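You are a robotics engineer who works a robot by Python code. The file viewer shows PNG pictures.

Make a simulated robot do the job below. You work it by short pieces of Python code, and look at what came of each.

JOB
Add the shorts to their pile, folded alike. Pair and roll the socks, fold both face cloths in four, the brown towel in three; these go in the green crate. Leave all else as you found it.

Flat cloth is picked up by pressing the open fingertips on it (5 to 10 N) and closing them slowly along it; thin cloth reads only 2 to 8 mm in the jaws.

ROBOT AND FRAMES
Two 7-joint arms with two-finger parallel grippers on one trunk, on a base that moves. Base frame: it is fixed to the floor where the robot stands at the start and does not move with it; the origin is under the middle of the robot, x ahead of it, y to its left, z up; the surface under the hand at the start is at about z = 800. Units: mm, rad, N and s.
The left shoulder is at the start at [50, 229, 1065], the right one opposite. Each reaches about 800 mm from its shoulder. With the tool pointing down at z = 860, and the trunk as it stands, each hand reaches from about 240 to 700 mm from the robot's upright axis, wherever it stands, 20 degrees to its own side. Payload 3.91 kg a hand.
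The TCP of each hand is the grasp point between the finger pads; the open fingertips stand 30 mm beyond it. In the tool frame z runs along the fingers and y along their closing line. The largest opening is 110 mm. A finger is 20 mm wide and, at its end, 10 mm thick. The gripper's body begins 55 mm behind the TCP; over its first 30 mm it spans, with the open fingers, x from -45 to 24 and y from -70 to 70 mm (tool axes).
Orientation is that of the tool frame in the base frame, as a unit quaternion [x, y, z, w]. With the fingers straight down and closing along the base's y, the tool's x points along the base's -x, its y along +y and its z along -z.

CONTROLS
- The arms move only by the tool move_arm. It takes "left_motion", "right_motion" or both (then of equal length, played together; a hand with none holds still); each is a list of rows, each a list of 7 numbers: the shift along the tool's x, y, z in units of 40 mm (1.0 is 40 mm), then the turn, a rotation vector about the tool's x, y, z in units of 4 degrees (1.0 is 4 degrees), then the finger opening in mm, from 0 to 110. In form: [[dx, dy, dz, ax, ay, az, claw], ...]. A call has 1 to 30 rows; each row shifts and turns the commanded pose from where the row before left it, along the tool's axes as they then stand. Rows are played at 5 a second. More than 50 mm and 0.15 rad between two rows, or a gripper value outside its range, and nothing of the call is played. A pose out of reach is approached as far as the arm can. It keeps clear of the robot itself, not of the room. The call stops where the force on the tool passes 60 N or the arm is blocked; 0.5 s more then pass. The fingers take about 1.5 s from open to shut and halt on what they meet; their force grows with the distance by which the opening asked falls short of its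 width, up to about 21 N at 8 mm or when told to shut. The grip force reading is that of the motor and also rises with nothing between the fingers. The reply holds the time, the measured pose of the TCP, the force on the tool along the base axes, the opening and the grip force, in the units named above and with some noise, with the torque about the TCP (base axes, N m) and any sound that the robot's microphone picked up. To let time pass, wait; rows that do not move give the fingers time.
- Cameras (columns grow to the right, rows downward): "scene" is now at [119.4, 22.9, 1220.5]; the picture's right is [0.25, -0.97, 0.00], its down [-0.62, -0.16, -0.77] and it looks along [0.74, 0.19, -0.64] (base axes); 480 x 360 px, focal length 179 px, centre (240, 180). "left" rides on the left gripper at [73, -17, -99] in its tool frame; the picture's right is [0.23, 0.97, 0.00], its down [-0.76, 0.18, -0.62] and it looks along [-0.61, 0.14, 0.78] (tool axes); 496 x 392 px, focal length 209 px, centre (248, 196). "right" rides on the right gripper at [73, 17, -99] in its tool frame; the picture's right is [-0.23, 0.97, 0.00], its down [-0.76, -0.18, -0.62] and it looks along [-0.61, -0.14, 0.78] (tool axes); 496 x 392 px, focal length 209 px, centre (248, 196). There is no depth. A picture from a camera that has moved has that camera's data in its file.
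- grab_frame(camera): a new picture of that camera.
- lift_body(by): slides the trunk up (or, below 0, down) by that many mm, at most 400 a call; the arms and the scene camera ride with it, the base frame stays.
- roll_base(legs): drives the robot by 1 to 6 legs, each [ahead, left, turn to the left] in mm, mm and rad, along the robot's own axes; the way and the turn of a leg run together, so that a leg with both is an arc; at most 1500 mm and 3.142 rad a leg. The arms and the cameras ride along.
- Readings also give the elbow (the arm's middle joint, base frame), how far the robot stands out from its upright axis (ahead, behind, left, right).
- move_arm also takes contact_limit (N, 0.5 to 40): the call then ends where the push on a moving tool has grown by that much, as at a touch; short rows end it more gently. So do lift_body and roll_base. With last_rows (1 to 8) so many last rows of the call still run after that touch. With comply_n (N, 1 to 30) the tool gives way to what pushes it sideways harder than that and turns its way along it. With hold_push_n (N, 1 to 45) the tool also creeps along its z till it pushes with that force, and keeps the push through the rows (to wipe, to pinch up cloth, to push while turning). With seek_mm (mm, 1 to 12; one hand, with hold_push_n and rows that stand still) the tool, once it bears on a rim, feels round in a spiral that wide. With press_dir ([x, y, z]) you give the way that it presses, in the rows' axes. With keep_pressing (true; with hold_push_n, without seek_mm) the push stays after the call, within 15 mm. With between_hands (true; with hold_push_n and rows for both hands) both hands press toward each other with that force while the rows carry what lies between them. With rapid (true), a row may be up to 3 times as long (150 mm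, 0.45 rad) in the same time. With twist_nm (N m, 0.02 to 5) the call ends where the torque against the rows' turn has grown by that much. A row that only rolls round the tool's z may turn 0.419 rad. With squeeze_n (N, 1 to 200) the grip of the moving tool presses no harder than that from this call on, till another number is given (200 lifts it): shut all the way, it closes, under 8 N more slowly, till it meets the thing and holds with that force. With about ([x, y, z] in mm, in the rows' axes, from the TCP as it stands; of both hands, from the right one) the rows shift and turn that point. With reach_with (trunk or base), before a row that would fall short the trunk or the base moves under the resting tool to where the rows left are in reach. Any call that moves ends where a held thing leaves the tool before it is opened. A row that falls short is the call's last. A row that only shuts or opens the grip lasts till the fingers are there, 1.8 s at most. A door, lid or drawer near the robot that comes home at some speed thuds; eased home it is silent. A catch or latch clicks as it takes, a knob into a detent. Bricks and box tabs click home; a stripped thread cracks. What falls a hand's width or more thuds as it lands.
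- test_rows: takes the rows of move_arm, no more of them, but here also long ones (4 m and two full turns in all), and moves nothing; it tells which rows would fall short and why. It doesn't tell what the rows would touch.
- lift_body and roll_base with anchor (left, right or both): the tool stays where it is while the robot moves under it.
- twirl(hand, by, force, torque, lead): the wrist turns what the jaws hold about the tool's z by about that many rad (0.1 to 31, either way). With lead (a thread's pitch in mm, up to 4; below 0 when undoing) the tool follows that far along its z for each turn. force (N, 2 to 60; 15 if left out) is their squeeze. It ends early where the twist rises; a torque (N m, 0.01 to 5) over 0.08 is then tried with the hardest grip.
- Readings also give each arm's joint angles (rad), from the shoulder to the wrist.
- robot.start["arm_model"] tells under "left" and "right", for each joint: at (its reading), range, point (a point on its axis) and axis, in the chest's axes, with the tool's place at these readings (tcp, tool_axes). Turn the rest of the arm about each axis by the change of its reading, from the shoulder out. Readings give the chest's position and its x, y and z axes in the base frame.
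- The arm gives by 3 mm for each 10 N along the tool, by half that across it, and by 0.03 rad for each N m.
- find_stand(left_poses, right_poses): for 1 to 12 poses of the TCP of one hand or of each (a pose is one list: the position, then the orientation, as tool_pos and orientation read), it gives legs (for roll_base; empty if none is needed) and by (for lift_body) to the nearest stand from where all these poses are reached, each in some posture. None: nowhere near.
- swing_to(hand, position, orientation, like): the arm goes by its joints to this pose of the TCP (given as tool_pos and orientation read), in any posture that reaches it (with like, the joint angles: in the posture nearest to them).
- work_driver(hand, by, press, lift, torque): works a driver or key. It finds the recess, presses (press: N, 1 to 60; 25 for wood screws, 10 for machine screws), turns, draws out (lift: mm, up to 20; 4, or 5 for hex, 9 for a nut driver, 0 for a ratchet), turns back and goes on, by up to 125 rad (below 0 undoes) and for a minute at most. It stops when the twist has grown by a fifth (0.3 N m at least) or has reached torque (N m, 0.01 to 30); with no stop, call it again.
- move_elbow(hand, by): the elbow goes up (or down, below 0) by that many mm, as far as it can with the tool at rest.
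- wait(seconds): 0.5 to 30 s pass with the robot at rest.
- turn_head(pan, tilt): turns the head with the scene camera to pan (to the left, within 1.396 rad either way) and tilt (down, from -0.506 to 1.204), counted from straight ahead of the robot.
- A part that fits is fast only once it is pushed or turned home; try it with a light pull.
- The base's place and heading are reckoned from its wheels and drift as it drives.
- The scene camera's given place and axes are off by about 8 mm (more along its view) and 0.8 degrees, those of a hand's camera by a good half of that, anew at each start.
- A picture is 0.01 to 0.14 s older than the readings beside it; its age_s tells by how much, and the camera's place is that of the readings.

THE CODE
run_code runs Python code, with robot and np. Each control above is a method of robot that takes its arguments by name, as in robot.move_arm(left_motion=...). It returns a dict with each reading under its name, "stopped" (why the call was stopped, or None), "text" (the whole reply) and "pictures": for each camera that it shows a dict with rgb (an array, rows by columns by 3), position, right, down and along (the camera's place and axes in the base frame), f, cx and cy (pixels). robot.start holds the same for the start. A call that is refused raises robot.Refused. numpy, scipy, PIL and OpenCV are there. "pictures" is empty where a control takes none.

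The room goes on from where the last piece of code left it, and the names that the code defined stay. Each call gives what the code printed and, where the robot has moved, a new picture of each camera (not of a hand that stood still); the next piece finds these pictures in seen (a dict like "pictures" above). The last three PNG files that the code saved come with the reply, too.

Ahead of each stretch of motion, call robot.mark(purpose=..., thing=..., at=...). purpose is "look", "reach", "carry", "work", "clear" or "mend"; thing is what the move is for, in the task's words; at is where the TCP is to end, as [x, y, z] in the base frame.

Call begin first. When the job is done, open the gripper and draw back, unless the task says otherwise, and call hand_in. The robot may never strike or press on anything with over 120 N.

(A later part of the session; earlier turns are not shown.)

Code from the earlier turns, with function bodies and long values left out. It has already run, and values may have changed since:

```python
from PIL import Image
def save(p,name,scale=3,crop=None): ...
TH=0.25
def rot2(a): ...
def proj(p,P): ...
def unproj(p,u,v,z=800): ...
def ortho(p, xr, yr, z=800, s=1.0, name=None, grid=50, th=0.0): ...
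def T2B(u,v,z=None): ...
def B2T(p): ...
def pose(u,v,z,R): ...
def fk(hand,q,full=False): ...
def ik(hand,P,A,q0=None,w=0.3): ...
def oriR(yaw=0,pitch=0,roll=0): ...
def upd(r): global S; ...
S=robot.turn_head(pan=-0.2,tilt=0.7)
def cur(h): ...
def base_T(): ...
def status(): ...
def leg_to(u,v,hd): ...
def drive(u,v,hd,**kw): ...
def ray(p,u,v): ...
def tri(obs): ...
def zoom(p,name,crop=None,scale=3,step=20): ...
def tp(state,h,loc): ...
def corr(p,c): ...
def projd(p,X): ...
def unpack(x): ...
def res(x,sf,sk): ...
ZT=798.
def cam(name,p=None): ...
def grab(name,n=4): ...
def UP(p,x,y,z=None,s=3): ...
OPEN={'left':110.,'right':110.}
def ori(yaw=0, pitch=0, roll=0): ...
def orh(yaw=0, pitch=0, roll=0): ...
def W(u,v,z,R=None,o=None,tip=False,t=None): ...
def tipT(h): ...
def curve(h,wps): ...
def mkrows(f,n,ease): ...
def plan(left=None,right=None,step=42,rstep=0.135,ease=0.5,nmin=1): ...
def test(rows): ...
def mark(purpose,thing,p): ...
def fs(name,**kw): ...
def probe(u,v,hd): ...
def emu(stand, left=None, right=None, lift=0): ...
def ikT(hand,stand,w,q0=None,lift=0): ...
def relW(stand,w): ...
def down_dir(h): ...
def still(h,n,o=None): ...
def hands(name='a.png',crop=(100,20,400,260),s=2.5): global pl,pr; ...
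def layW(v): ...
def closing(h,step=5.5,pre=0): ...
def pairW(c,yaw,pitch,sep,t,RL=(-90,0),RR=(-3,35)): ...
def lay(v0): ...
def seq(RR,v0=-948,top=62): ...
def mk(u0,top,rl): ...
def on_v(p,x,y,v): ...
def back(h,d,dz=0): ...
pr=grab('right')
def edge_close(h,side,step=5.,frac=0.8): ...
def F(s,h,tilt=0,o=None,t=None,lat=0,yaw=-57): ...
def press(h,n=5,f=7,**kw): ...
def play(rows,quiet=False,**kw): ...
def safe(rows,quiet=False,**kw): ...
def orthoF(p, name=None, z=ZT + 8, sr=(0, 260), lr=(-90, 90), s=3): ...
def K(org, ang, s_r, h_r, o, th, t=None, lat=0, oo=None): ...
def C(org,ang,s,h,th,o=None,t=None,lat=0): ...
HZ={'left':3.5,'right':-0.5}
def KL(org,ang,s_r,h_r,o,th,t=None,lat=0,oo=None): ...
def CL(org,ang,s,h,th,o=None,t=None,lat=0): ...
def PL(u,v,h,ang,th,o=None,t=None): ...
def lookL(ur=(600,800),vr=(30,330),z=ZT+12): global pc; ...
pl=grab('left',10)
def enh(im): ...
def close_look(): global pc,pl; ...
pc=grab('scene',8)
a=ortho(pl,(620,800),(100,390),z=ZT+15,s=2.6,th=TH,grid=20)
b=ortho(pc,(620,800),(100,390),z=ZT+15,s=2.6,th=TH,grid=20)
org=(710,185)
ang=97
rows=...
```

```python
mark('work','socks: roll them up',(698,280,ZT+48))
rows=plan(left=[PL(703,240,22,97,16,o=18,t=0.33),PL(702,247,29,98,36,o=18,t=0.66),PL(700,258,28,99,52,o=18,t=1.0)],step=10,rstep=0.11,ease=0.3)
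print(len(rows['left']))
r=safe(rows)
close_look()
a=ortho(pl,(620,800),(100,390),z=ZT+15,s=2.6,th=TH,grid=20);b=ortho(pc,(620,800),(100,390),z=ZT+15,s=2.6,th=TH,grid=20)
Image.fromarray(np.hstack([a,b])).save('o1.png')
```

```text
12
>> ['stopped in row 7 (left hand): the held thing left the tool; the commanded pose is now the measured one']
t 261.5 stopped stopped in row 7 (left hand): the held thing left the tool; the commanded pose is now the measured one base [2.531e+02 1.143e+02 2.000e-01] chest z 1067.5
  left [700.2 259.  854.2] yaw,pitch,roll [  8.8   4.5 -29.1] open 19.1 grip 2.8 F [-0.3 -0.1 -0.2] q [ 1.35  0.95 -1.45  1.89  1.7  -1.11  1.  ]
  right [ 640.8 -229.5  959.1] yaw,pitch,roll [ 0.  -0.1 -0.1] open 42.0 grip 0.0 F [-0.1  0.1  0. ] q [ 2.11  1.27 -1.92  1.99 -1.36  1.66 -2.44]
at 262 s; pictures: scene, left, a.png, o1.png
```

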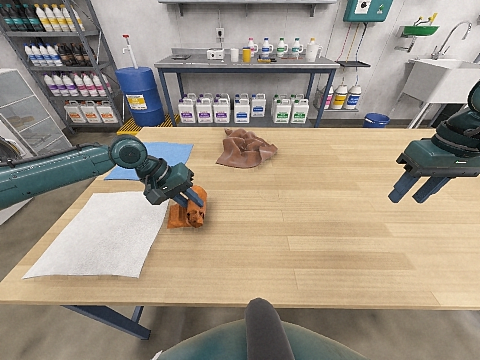

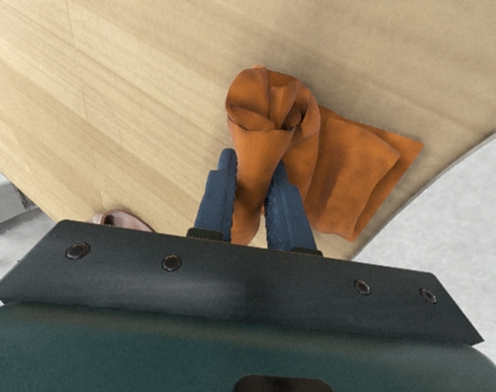

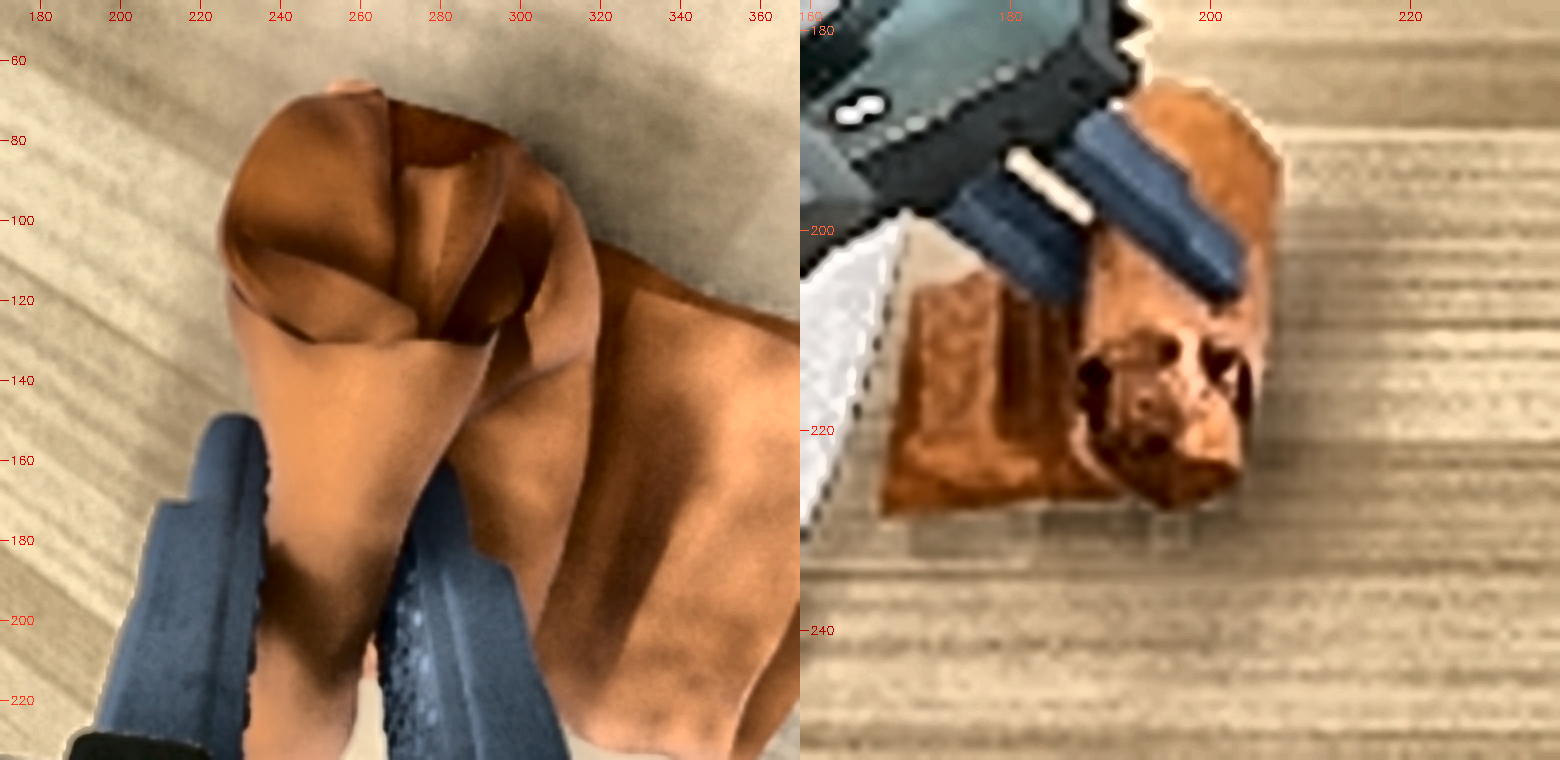

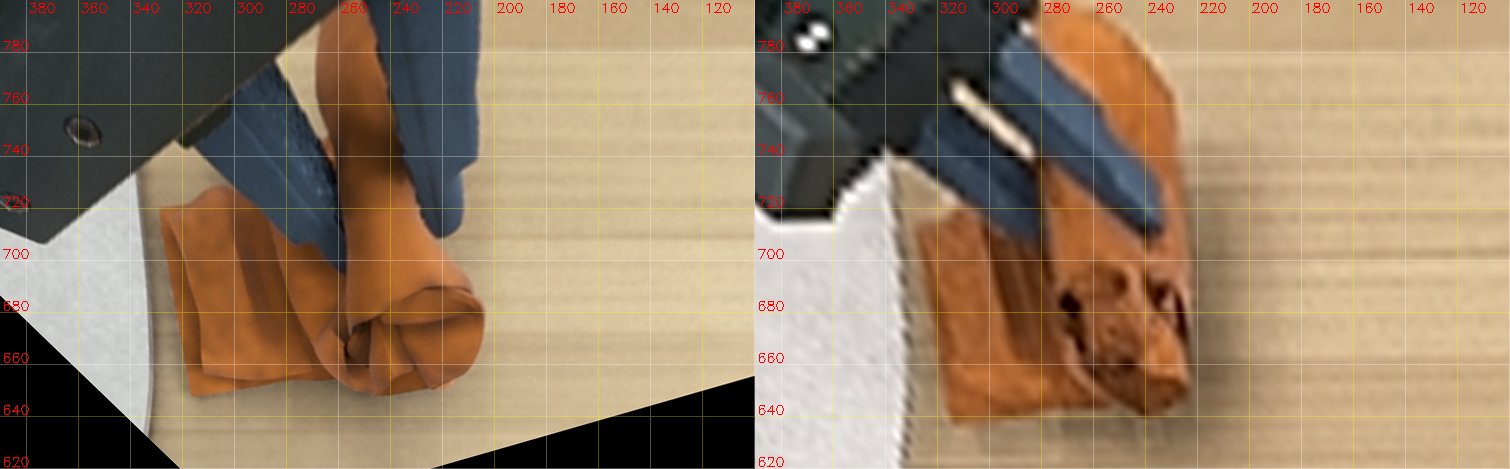

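```python
print(OPEN, tipT('left'))
rows=plan(left=[PL(702,248,29,98,36,o=13,t=0.35),PL(700,260,28,99,52,o=13,t=1.0)],step=10,rstep=0.1,ease=0.3)
print(len(rows['left']))
r=safe(rows)
close_look()
```

```text
{'left': 18.0, 'right': 44.0} [702.19996926 244.44276122 828.0667462 ]
6
t 264.3 stopped None base [2.531e+02 1.143e+02 2.000e-01] chest z 1067.5
  left [696.9 283.  848.5] yaw,pitch,roll [ 14.5  11.1 -50.9] open 16.1 grip 7.0 F [ 0.  -0.7  0.6] q [ 1.09  1.12 -1.3   1.86  2.07 -0.85  0.55]
  right [ 641.  -229.7  958.9] yaw,pitch,roll [ 0.  -0.1 -0.1] open 42.0 grip 0.0 F [ 0.   0.2 -0.2] q [ 2.11  1.27 -1.92  1.99 -1.36  1.66 -2.44]
at 265 s; pictures: scene, left, a.png
```

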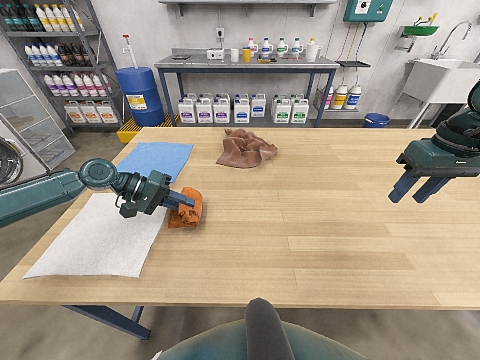

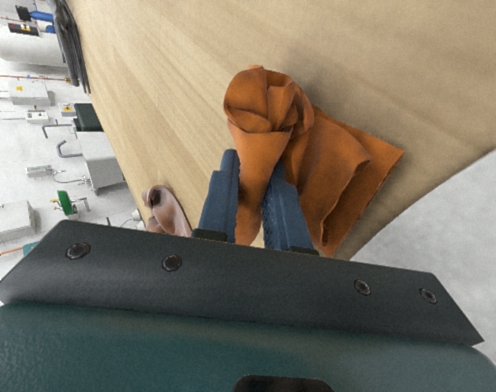

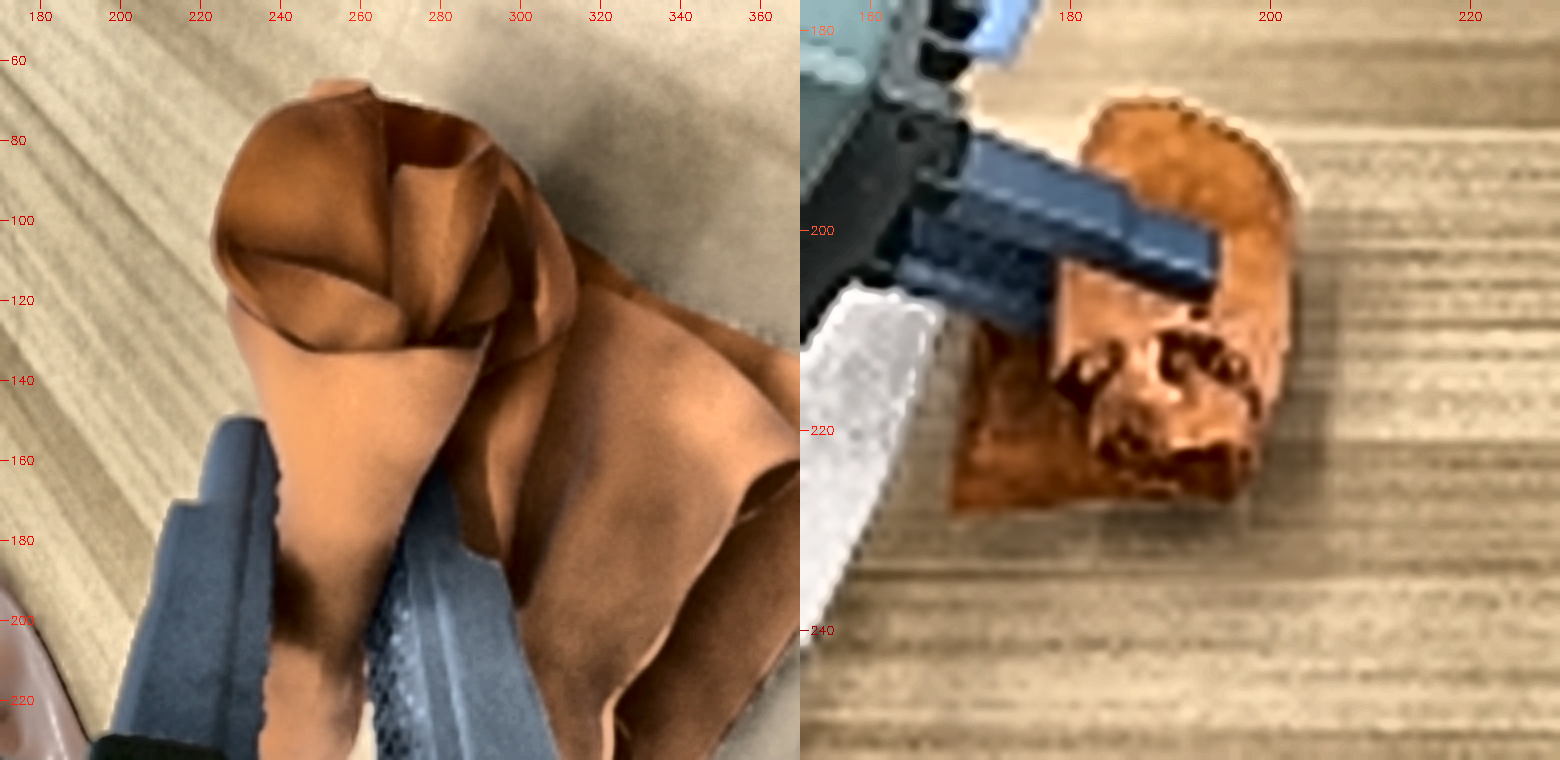

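```python
mark('clear','socks: the roll',(693,305,ZT+118))
rows=plan(left=[PL(699,266,30,99,52,o=24,t=0.2),PL(694,298,38,99,52,o=26,t=0.46),PL(692,314,66,97,40,o=36,t=0.68),PL(693,305,90,92,0,o=46,t=1.0)],step=16,rstep=0.135,ease=0.3)
print(len(rows['left']))
r=safe(rows)
close_look()
a=ortho(pl,(620,800),(130,420),z=ZT+15,s=2.6,th=TH,grid=20);b=ortho(pc,(620,800),(130,420),z=ZT+15,s=2.6,th=TH,grid=20)
Image.fromarray(np.hstack([a,b])).save('o1.png')
```

```text
18
t 268.8 stopped None base [2.531e+02 1.143e+02 2.000e-01] chest z 1068.1
  left [692.1 306.  921.5] yaw,pitch,roll [ 2.   0.1 -0.2] open 46.2 grip 0.0 F [0.3 0.2 0.4] q [ 1.57  0.82 -1.43  1.87  1.61 -1.7   1.08]
  right [ 641.  -229.4  959. ] yaw,pitch,roll [ 0.  -0.1 -0.2] open 42.0 grip 0.0 F [-0.   0.6  0.4] q [ 2.11  1.27 -1.92  2.   -1.36  1.66 -2.44]
at 269 s; pictures: scene, left, a.png, o1.png
```

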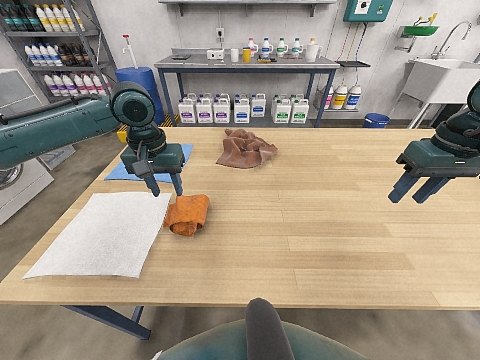

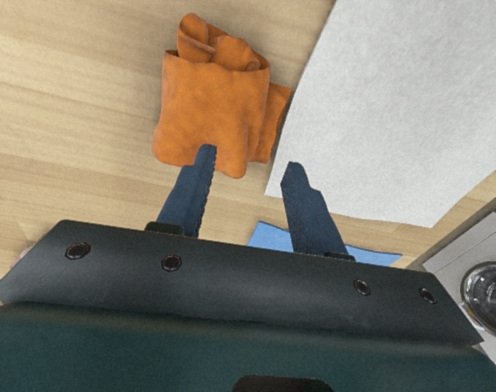

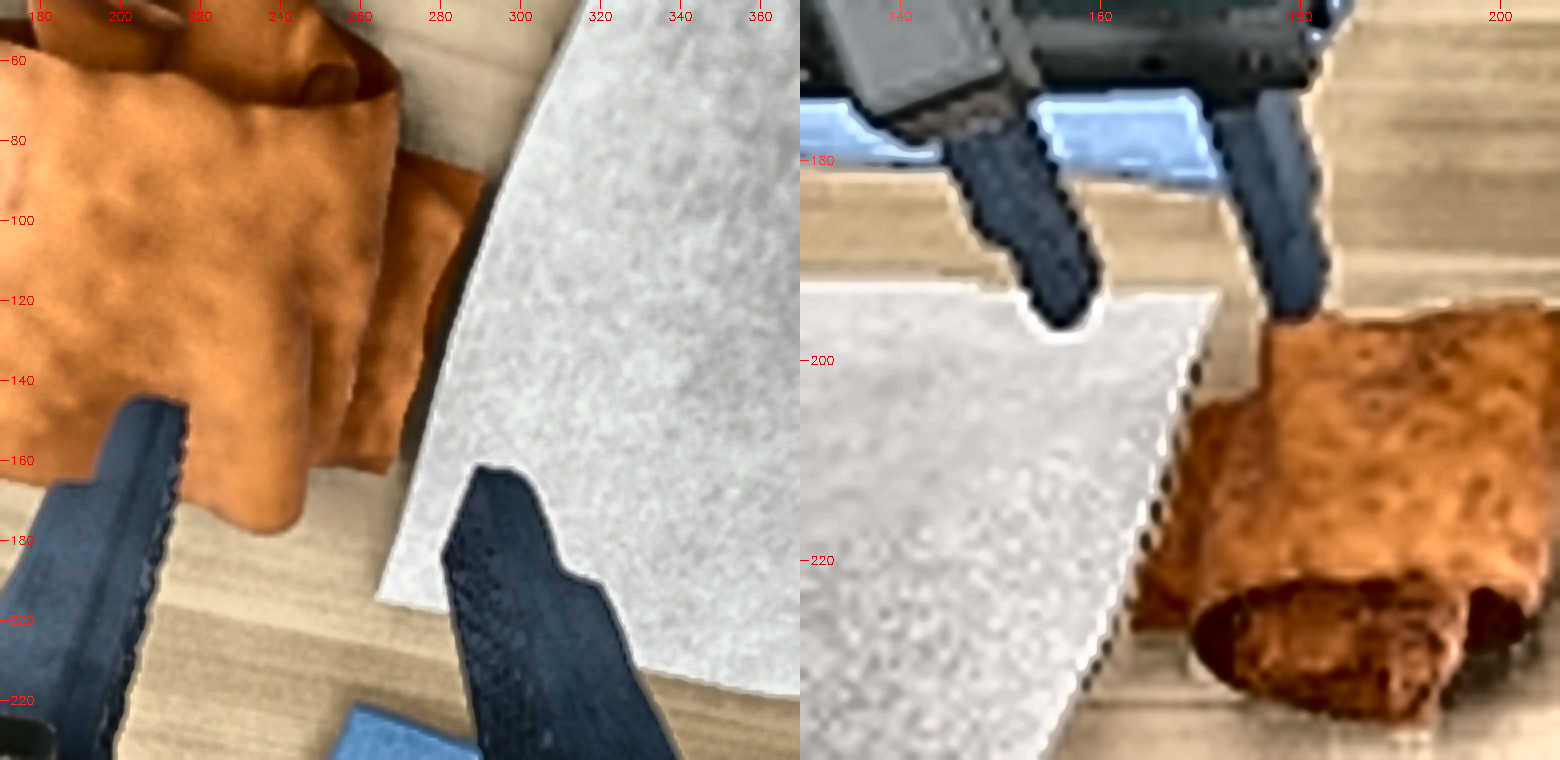

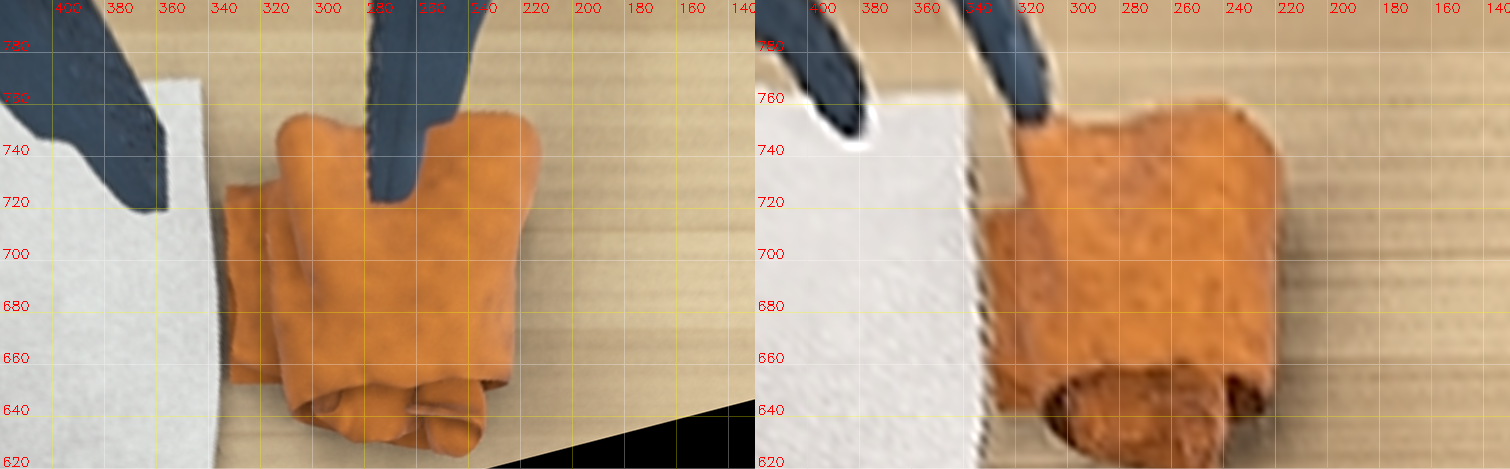

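```python
print(S['text'])
for u,v in [(190,470),(215,470),(240,470),(270,470),(240,400),(280,330),(340,260),(340,220)]:
    print(u,v,end=' '); probe(u,v,0)
pc=grab('scene',8); pl=grab('left',6)
a=ortho(pc,(460,1260),(-100,700),z=ZT+2,s=1.1,th=TH,grid=50);b=ortho(pl,(460,1260),(-100,700),z=ZT+2,s=1.1,th=TH,grid=50)
Image.fromarray(np.hstack([a,b])).save('o1.png')
Image.fromarray(enh(zoom(pl,None,(100,0,496,300),3.5))).save('a.png')
```

```text
t: 268.8
left_tool_pos: [594.9, 467.7, 921.5]
left_orientation: [-0.142, 0.99, -0.002, 0.001]
left_contact_force: [0.2, 0.3, 0.4]
left_wrist_torque: [-0.03, 0.03, 0.01]
left_opening: 46.2
left_grasp_force: 0.0
left_joint angles: [1.567, 0.819, -1.426, 1.869, 1.611, -1.702, 1.084]
left_elbow: [371.9, 666.8, 1070.0]
right_tool_pos: [677.8, -63.7, 959.0]
right_orientation: [-0.125, 0.992, -0.002, -0.001]
right_contact_force: [-0.2, 0.6, 0.4]
right_wrist_torque: [-0.09, -0.01, -0.01]
right_opening: 42.0
right_grasp_force: 0.0
right_joint angles: [2.112, 1.272, -1.923, 1.995, -1.363, 1.662, -2.435]
right_elbow: [490.9, -295.9, 1118.2]
left joints allow a turn about the tool's z of: [4.014, -1.92]
trunk travel left (down, up): [-288.0, 215.0]
robot x, y, heading: [216.9, 173.4, 0.254]
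stands out: [480.0, 300.0, 510.0, 590.0]
chest position: [217.1, 169.6, 1068.1]
chest axes: [[0.9674, 0.2532, 0.0], [-0.2532, 0.9674, -0.0002], [-0.0001, 0.0002, 1.0]]
head pan, tilt: [-0.002, 0.752]
190 470 215 470 240 470 270 470 240 400 280 330 340 260 340 220
at 269 s; pictures: scene, o1.png, a.png
```

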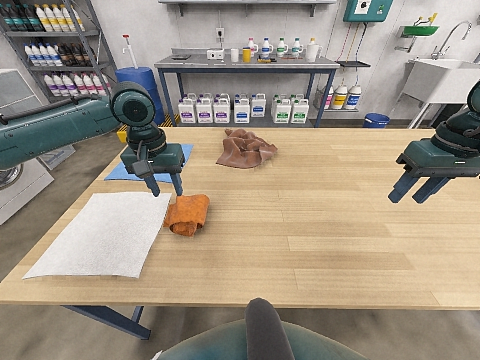

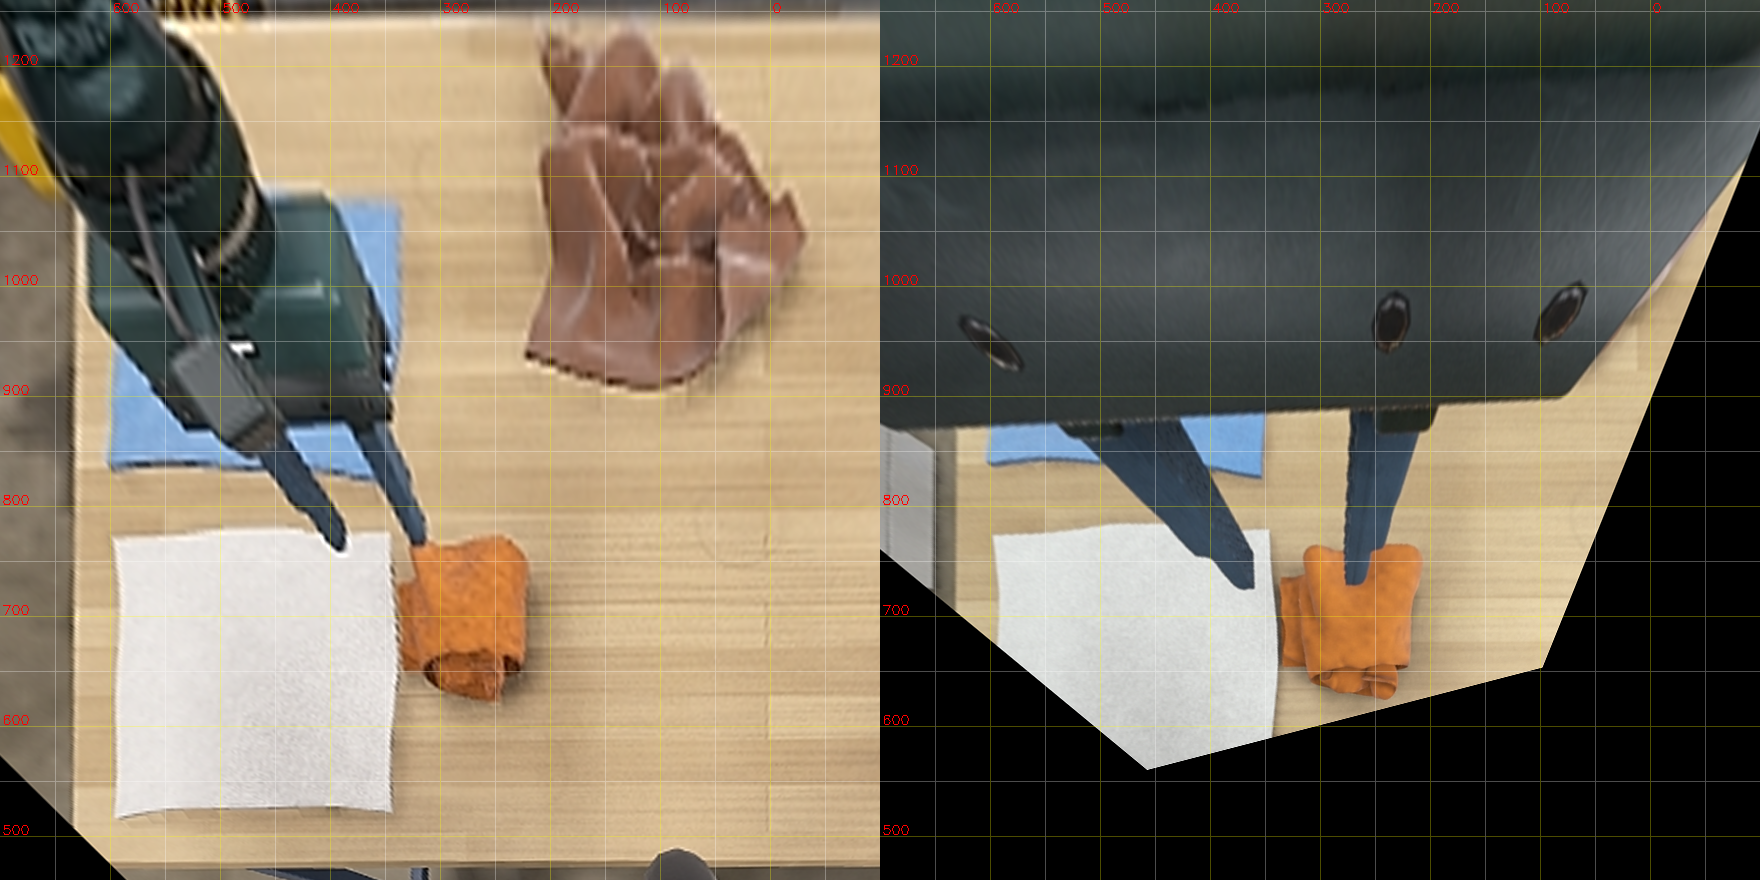

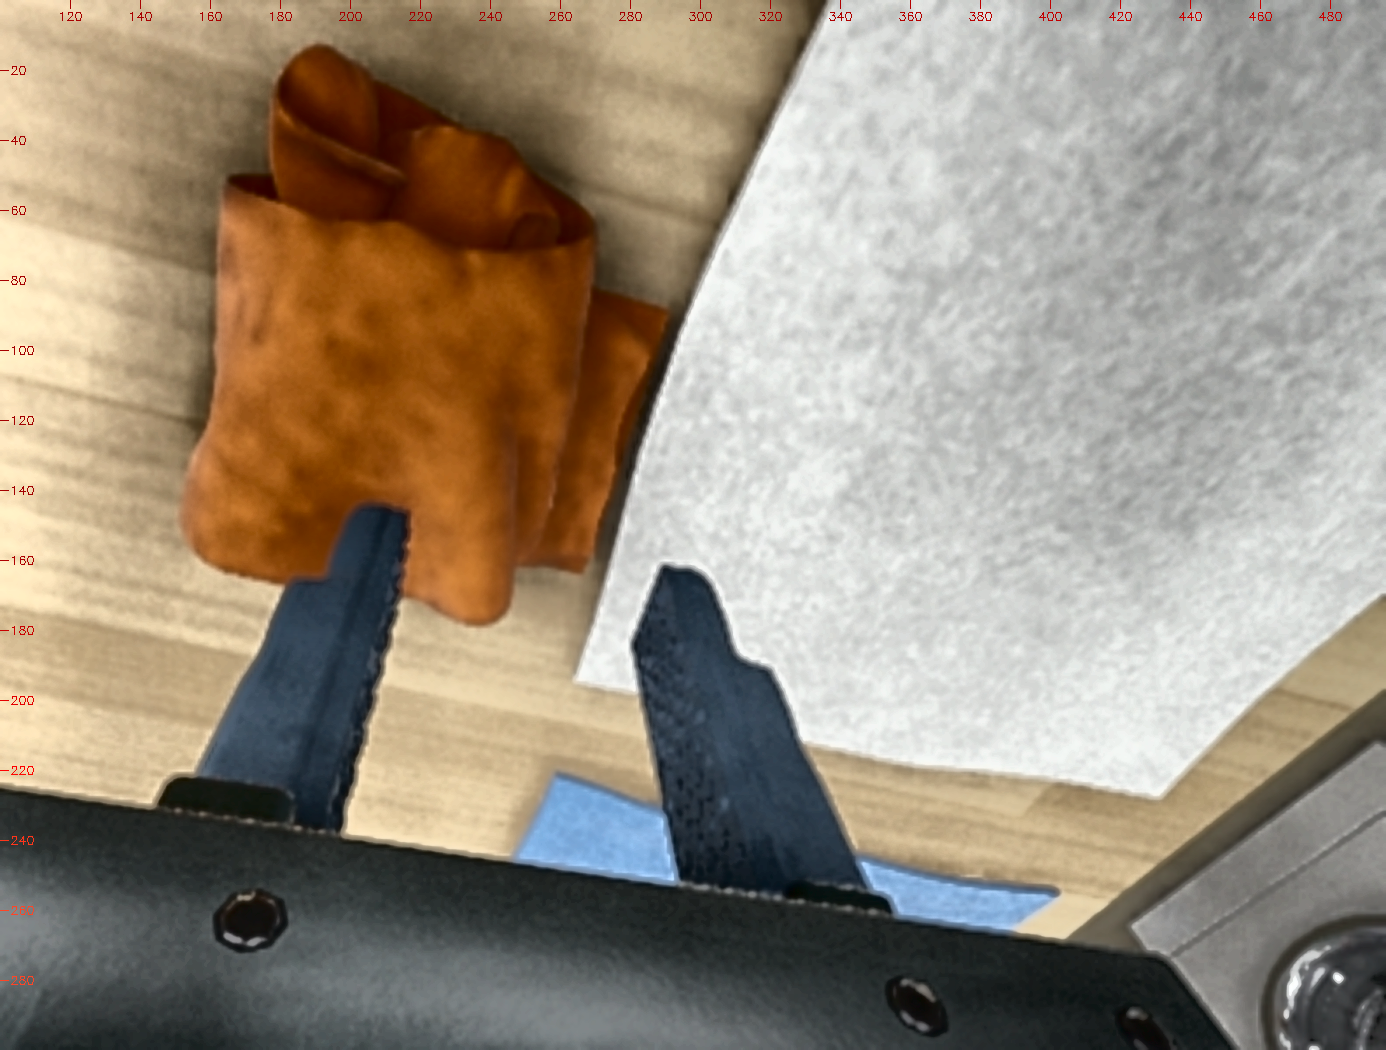

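```python
for u,v in [(190,470),(215,470),(240,470),(270,470),(240,400),(280,330),(340,260),(340,220)]:
    print(u,v,probe(u,v,0))
```

```text
190 470 (np.float64(327.0), np.float64(340.0), 0, 100.0)
215 470 (np.float64(327.0), np.float64(340.0), 0, 0.0)
240 470 (np.float64(327.0), np.float64(340.0), 0, 0.0)
270 470 (np.float64(327.0), np.float64(340.0), 0, 0.0)
240 400 (np.float64(327.0), np.float64(340.0), 0, -100.0)
280 330 (np.float64(327.0), np.float64(265.0), 0, 0.0)
340 260 None
340 220 None
at 269 s; pictures: scene
```

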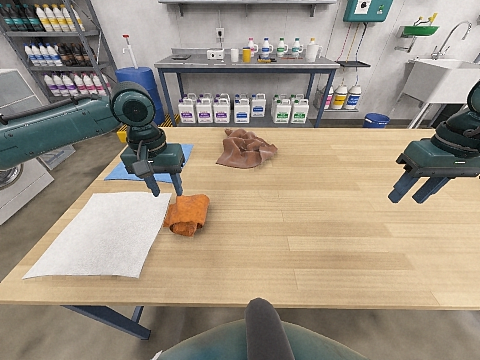

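```python
Image.fromarray(enh(zoom(pc,None,(0,280,200,360),7))).save('a.png')
for u,v in [(190,520),(190,600),(190,700),(300,600),(300,800),(327,400),(327,470),(250,550)]:
    print(u,v,probe(u,v,0))
```

```text
190 520 (np.float64(327.0), np.float64(340.0), 0, 100.0)
190 600 (np.float64(327.0), np.float64(340.0), 0, 100.0)
190 700 (np.float64(325.0), np.float64(940.0), 0, 100.0)
300 600 None
300 800 (np.float64(400.0), np.float64(940.0), 0, 0.0)
327 400 (np.float64(327.0), np.float64(340.0), 0, 0.0)
327 470 None
250 550 (np.float64(327.0), np.float64(340.0), 0, 0.0)
at 269 s; pictures: scene, a.png
```

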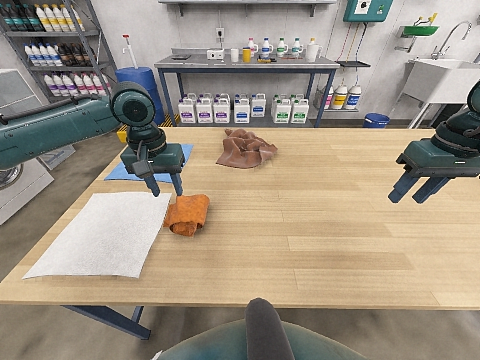

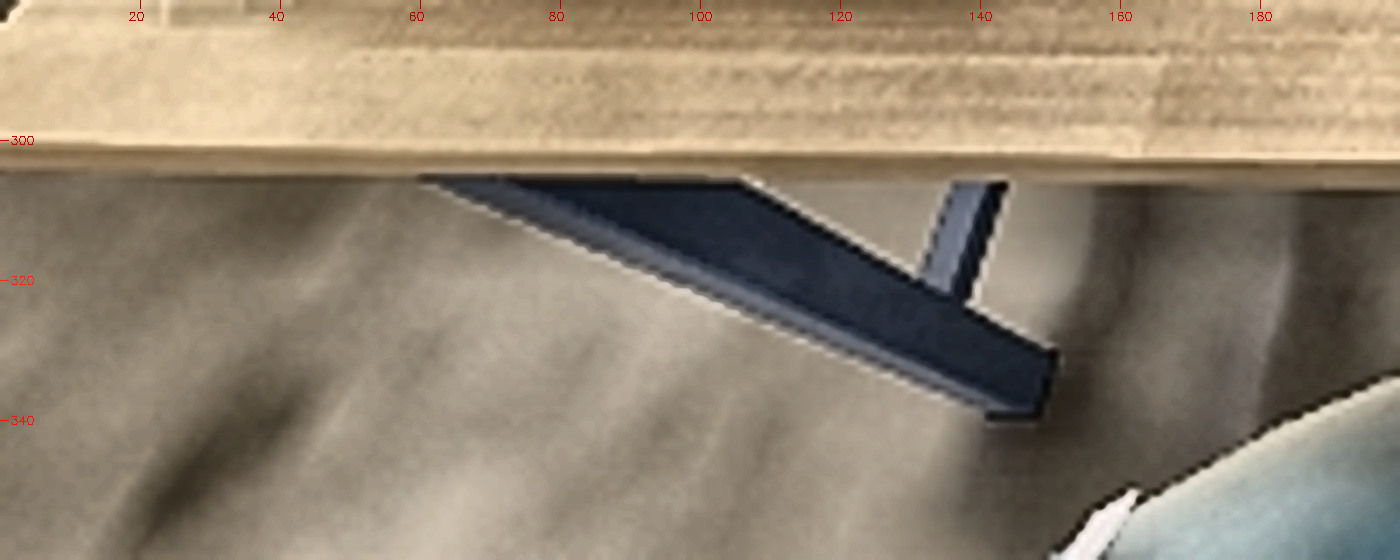

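```python
for px in [(148,340),(151,330),(141,340)]: print(UP(pc,*px,z=0,s=1))
def probe2(u,v,hd=0,z=900):
    f=lambda x,y,yw=0: pose(*(np.array([u,v])+rot2(np.radians(hd))@np.array([x,y])),z,orh(hd+yw))
    return fs('',left_poses=[f(650,229),f(60,820,80),f(400,-60)],right_poses=[f(650,-229),f(60,-820,-80),f(400,60)])
for u,v in [(253,114),(177,340),(177,415),(177,490),(177,565),(252,340),(252,415),(252,490),(102,490),(327,265),(327,340)]:
    print(u,v,probe2(u,v))
```

```text
[502.4 590.    0. ]
[541.9 589.7   0. ]
[501.9 625.6   0. ]
253 114 None
177 340 None
177 415 None
177 490 None
177 565 None
252 340 None
252 415 None
252 490 None
102 490 None
327 265 None
327 340 None
at 269 s; pictures: scene
```

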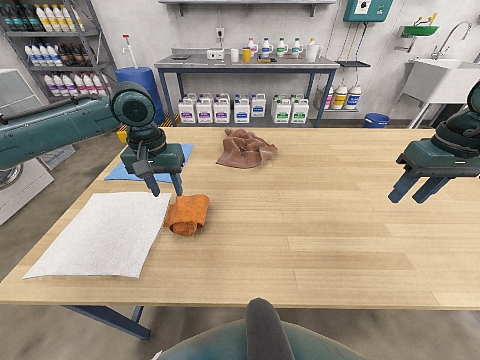

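```python
def probe2(u,v,hd=0,z=900,L=780,F=620):
    f=lambda x,y,yw=0: pose(*(np.array([u,v])+rot2(np.radians(hd))@np.array([x,y])),z,orh(hd+yw))
    return fs('',left_poses=[f(F,229),f(100,L,60)],right_poses=[f(F,-229),f(100,-L,-60)])
for L in (800,780,750,720):
    print(L,probe2(253,114,L=L))
for u,v in [(177,340),(177,415),(177,490),(177,565),(252,340),(252,415),(252,490),(102,490),(327,265),(327,340)]:
    print(u,v,probe2(u,v,L=780),probe2(u,v,L=750))
```

```text
800 (np.float64(328.0), np.float64(115.0), 0, 0.0)
780 (np.float64(328.0), np.float64(115.0), 0, 0.0)
750 (np.float64(328.0), np.float64(115.0), 0, 0.0)
720 (np.float64(328.0), np.float64(115.0), 0, 0.0)
177 340 (np.float64(252.0), np.float64(339.0), 0, 0.0) (np.float64(252.0), np.float64(339.0), 0, 0.0)
177 415 (np.float64(252.0), np.float64(414.0), 0, 0.0) (np.float64(252.0), np.float64(414.0), 0, 0.0)
177 490 (np.float64(177.0), np.float64(489.0), 0, 0.0) (np.float64(177.0), np.float64(489.0), 0, 0.0)
177 565 (np.float64(176.0), np.float64(564.0), 0, 0.0) (np.float64(176.0), np.float64(564.0), 0, 0.0)
252 340 (np.float64(327.0), np.float64(340.0), 0, 0.0) (np.float64(327.0), np.float64(340.0), 0, 0.0)
252 415 (np.float64(252.0), np.float64(414.0), 0, 0.0) (np.float64(252.0), np.float64(414.0), 0, 0.0)
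252 490 None None
102 490 (np.float64(177.0), np.float64(489.0), 0, 0.0) (np.float64(177.0), np.float64(489.0), 0, 0.0)
327 265 (np.float64(327.0), np.float64(265.0), 0, 0.0) (np.float64(327.0), np.float64(265.0), 0, 0.0)
327 340 (np.float64(327.0), np.float64(340.0), 0, 0.0) (np.float64(327.0), np.float64(340.0), 0, 0.0)
at 269 s; pictures: scene
```

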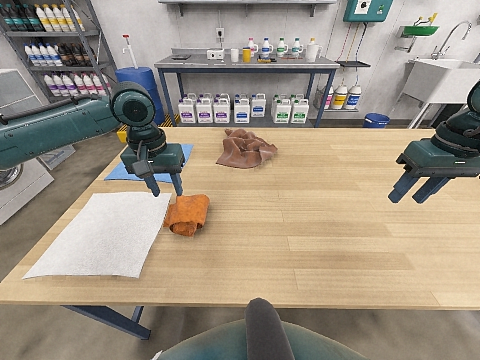

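```python
def PE(h,u,v,hh,yaw,pitch,o=None,t=None,roll=0): return W(u,v,ZT+hh+HZ[h],ori(yaw,pitch,roll),o=o,tip=True,t=t)
path=[(765,40,0),(765,0,0),(735,50,15),(655,85,38),(590,50,48),(550,12,48),(520,30,48),(560,80,10),(845,30,0),(845,0,0)]
def short(t):
    return ' | '.join(l[:150] for l in t.split('\n') if 'row' in l.lower() or 'REFUSED' in l)[:600]
for stand in [(220,445,0),(190,460,0)]:
  for h,v in (('left',560),('right',380)):
    for yaw in (-90,90):
        wp=[PE(h,640,v+(60 if h=='left' else -100),100,yaw/2,0)]+[PE(h,u,v,hh,yaw,p) for u,hh,p in path]
        print(stand,h,yaw,short(emu(stand,**{h:wp})))
```

```text
(220, 445, 0) left -90 left hand would fall short: row 6, 7, 8, 9 (row 6: joint 4 at its end (1 is at the shoulder); short by 30.0 mm and 0.07 rad; another posture of the ar
(220, 445, 0) left 90 left hand would fall short: row 6, 7, 8, 9 (row 6: joint 4, 7 at its end (1 is at the shoulder); short by 30.0 mm and 0.07 rad; another posture of the
(220, 445, 0) right -90 right hand would fall short: row 8, 9 (row 8: joint 4 at its end (1 is at the shoulder); short by 29.0 mm and 0.0 rad; another posture of the arm reac
(220, 445, 0) right 90 right hand would fall short: row 2, 3, 4, 5, 8, 9, 10, 11 (row 2: joint 7 at its end (1 is at the shoulder); short by 123.0 mm and 0.559 rad; another 
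(190, 460, 0) left -90 left hand would fall short: row 7, 8, 9, 10, 11 (row 7: joint 4 at its end (1 is at the shoulder); short by 19.0 mm and 0.0 rad; no clear posture reac
(190, 460, 0) left 90 left hand would fall short: row 7, 8, 9, 10, 11 (row 7: joint 4 at its end (1 is at the shoulder); short by 19.0 mm and 0.0 rad; no clear posture reac
(190, 460, 0) right -90 right hand would fall short: row 8, 9, 10, 11 (row 8: joint 4 at its end (1 is at the shoulder); short by 20.0 mm and 0.0 rad; no clear posture reache
(190, 460, 0) right 90 right hand would fall short: row 2, 3, 4, 5, 8, 9, 10, 11 (row 2: joint 7 at its end (1 is at the shoulder); short by 143.0 mm and 0.663 rad; no clear
at 269 s; pictures: scene
```

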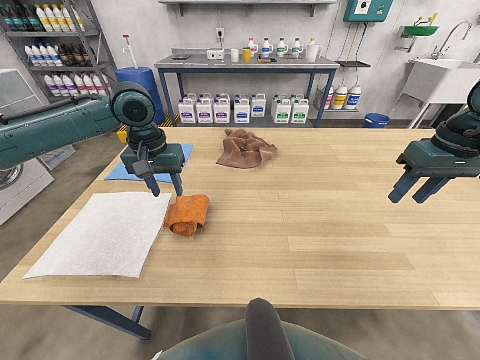

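```python
def short(t):
    return ' | '.join(l[:260] for l in t.split('\n') if 'row' in l.lower() or 'REFUSED' in l)[:600]
pathW=[(765,40,0),(765,0,0),(735,50,15),(655,85,38),(590,50,45),(550,12,45),(525,30,45),(560,80,10)]
pathB=[(700,60,0),(845,30,0),(845,0,0),(800,150,0),(720,270,0),(720,230,0),(800,130,0),(750,60,0),(690,10,0)]
for stand,lift in [((220,445,0),100),((220,445,0),170),((180,465,0),100),((160,465,0),60)]:
  for h,v in (('left',560),('right',380)):
    for nm,path in (('W',pathW),('B',pathB)):
        yaw=-90
        wp=[PE(h,640,v+(60 if h=='left' else -100),100,yaw/2,0)]+[PE(h,u,v,hh,yaw,p) for u,hh,p in path]
        print(stand,lift,h,nm,short(emu(stand,lift=lift,**{h:wp})))
```

```text
(220, 445, 0) 100 left W left hand would fall short: row 8 (row 8: the arm would meet the robot's body; short by 9.0 mm and 0.0 rad; another posture of the arm reaches the last pose; with reach_with the robot looks for a place from which the rows are in reach)
(220, 445, 0) 100 left B every row is in reach
(220, 445, 0) 100 right W right hand would fall short: row 8 (row 8: the arm would meet the robot's body; short by 5.0 mm and 0.0 rad; another posture of the arm reaches the last pose; with reach_with the robot looks for a place from which the rows are in reach)
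(220, 445, 0) 100 right B right hand would fall short: row 4 (row 4: the arm is stretched; short by 20.0 mm and 0.0 rad; another posture of the arm reaches the last pose; with reach_with the robot looks for a place from which the rows are in reach)
(220, 445, 0) 170 left W every row is in reach
(220, 445, 0) 170 left B left hand would fall short: row 3, 4 (row 3: the arm is stretched; short by 5.0 mm and 0.0 rad; another posture of the arm reaches the last pose; with reach_with the robot looks for a place from which the rows are in reach)
(220, 445, 0) 170 right W every row is in reach
(220, 445, 0) 170 right B right hand would fall short: row 3, 4, 5 (row 3: the arm is stretched; short by 19.0 mm and 0.0 rad; another posture of the arm reaches the last pose; with reach_with the robot looks for a place from which the rows are in reach)
(180, 465, 0) 100 left W every row is in reach
(180, 465, 0) 100 left B left hand would fall short: row 3, 4, 5 (row 3: the arm is stretched; short by 30.0 mm and 0.0 rad; another posture of the arm reaches the last pose; with reach_with the robot looks for a place from which the rows are in reach)
(180, 465, 0) 100 right W every row is in reach
(180, 465, 0) 100 right B right hand would fall short: row 3, 4, 5 (row 3: the arm is stretched; short by 34.0 mm and 0.0 rad; another posture of the arm reaches the last pose; with reach_with the robot looks for a place from which the rows are in reach)
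(160, 465, 0) 60 left W every row is in reach
(160, 465, 0) 60 left B left hand would fall short: row 3, 4, 5 (row 3: the arm is stretched; short by 44.0 mm and 0.0 rad; another posture of the arm reaches the last pose; with reach_with the robot looks for a place from which the rows are in reach)
(160, 465, 0) 60 right W every row is in reach
(160, 465, 0) 60 right B right hand would fall short: row 3, 4, 5 (row 3: joint 4 at its end (1 is at the shoulder); short by 48.0 mm and 0.0 rad; another posture of the arm reaches the last pose; with reach_with the robot looks for a place from which the rows are in reach)
at 269 s; pictures: scene
```

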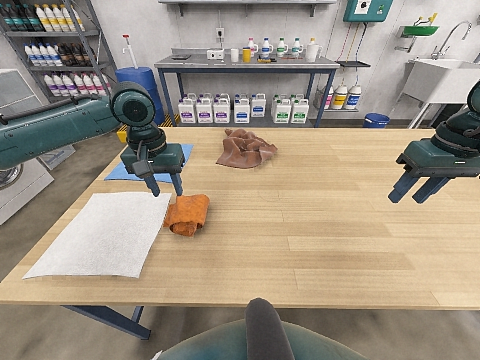

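```python
mark('reach','white face cloth',(655,640,ZT+240))
r=drive(212,448,0)
r=upd(robot.lift_body(by=120)); status()
pc=grab('scene',8)
a=ortho(pc,(440,1260),(-100,700),z=ZT+2,s=1.3,th=TH,grid=50,name='o1.png')
```

```text
t 272.5 stopped None base [ 2.104e+02  4.536e+02 -4.000e-01] chest z 1068.3
  left [654.2 641.2 921.6] yaw,pitch,roll [ 1.3  0.2 -0.3] open 46.2 grip 0.1 F [0.5 0.3 0.4] q [ 1.57  0.82 -1.43  1.87  1.61 -1.7   1.08]
  right [594.9 107.  959.1] yaw,pitch,roll [-0.8 -0.1 -0.2] open 42.0 grip 0.0 F [0.  0.4 0.2] q [ 2.11  1.27 -1.92  2.   -1.36  1.66 -2.44]
t 274.5 stopped None base [ 2.103e+02  4.538e+02 -4.000e-01] chest z 1187.3
  left [ 654.7  641.2 1040.7] yaw,pitch,roll [ 1.2  0.2 -0.3] open 46.2 grip 0.0 F [ 0.1  0.4 -0.1] q [ 1.57  0.82 -1.43  1.87  1.61 -1.7   1.08]
  right [ 595.1  107.4 1077.8] yaw,pitch,roll [-0.8 -0.3 -0.2] open 42.0 grip 0.0 F [-0.1  0.3  0.2] q [ 2.12  1.27 -1.93  2.   -1.36  1.66 -2.44]
at 274 s; pictures: scene, right, left, o1.png
```

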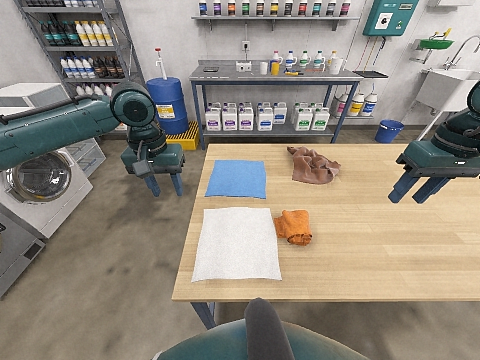

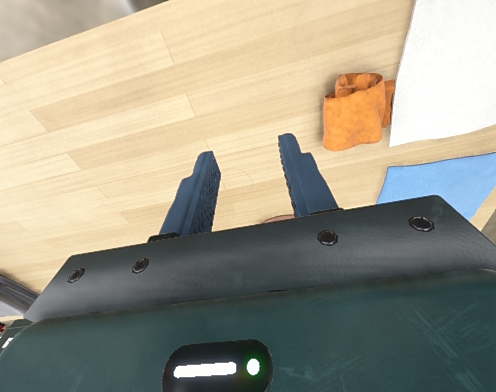

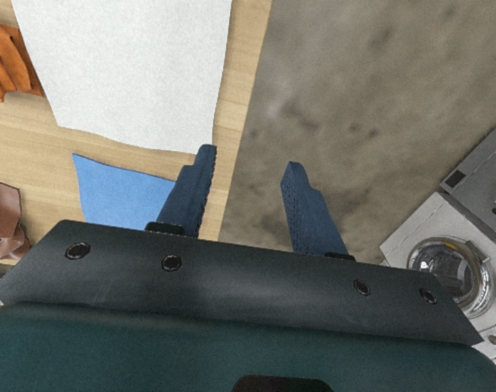

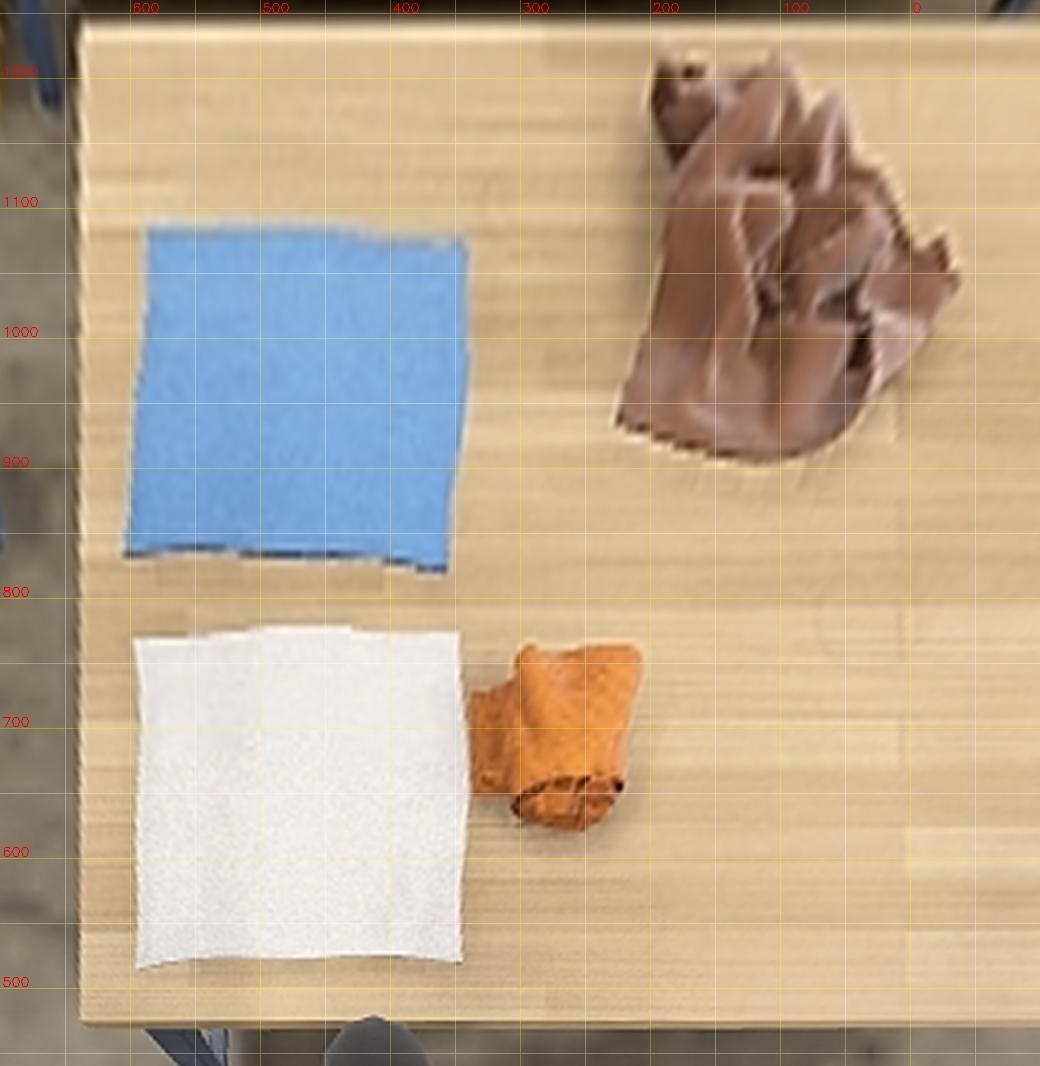

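```python
mark('reach','white face cloth: far corners',(760,562,ZT+70))
rows=plan(left=[PE('left',735,590,110,-65,0,o=36,t=0.6),PE('left',759,562,38,-90,-3,o=33,t=1)],
          right=[PE('right',720,310,130,-65,0,o=36,t=0.6),PE('right',763,381,38,-90,-3,o=33,t=1)],step=40,rstep=0.14)
print(len(rows['left']))
r=safe(rows)
def look2(ur,vr,z=ZT+2,s=2.0,grid=20,scene=True):
    global pl,pr,pc
    pl=grab('left');pr=grab('right');pc=grab('scene',6)
    ims=[ortho(p,ur,vr,z=z,s=s,th=TH,grid=grid) for p in ((pl,pr,pc) if scene else (pl,pr))]
    Image.fromarray(np.hstack(ims) if (vr[1]-vr[0])<1.3*(ur[1]-ur[0]) else np.vstack(ims)).save('o1.png')
look2((680,860),(300,640),s=2.6)
```

```text
18
t 278.5 stopped None base [ 2.103e+02  4.538e+02 -4.000e-01] chest z 1187.8
  left [759.8 561.6 870.4] yaw,pitch,roll [-90.   -3.2  -0. ] open 34.1 grip 0.1 F [0.3 0.  0.4] q [ 1.33  0.34 -1.58  1.13  1.44 -1.43 -0.76]
  right [765.6 380.7 867.3] yaw,pitch,roll [-90.1  -2.9   0.2] open 33.0 grip 0.1 F [ 0.1 -0.   0.5] q [ 1.52  0.16 -1.98  1.   -1.34  1.23 -0.78]
at 278 s; pictures: scene, right, left, o1.png
```

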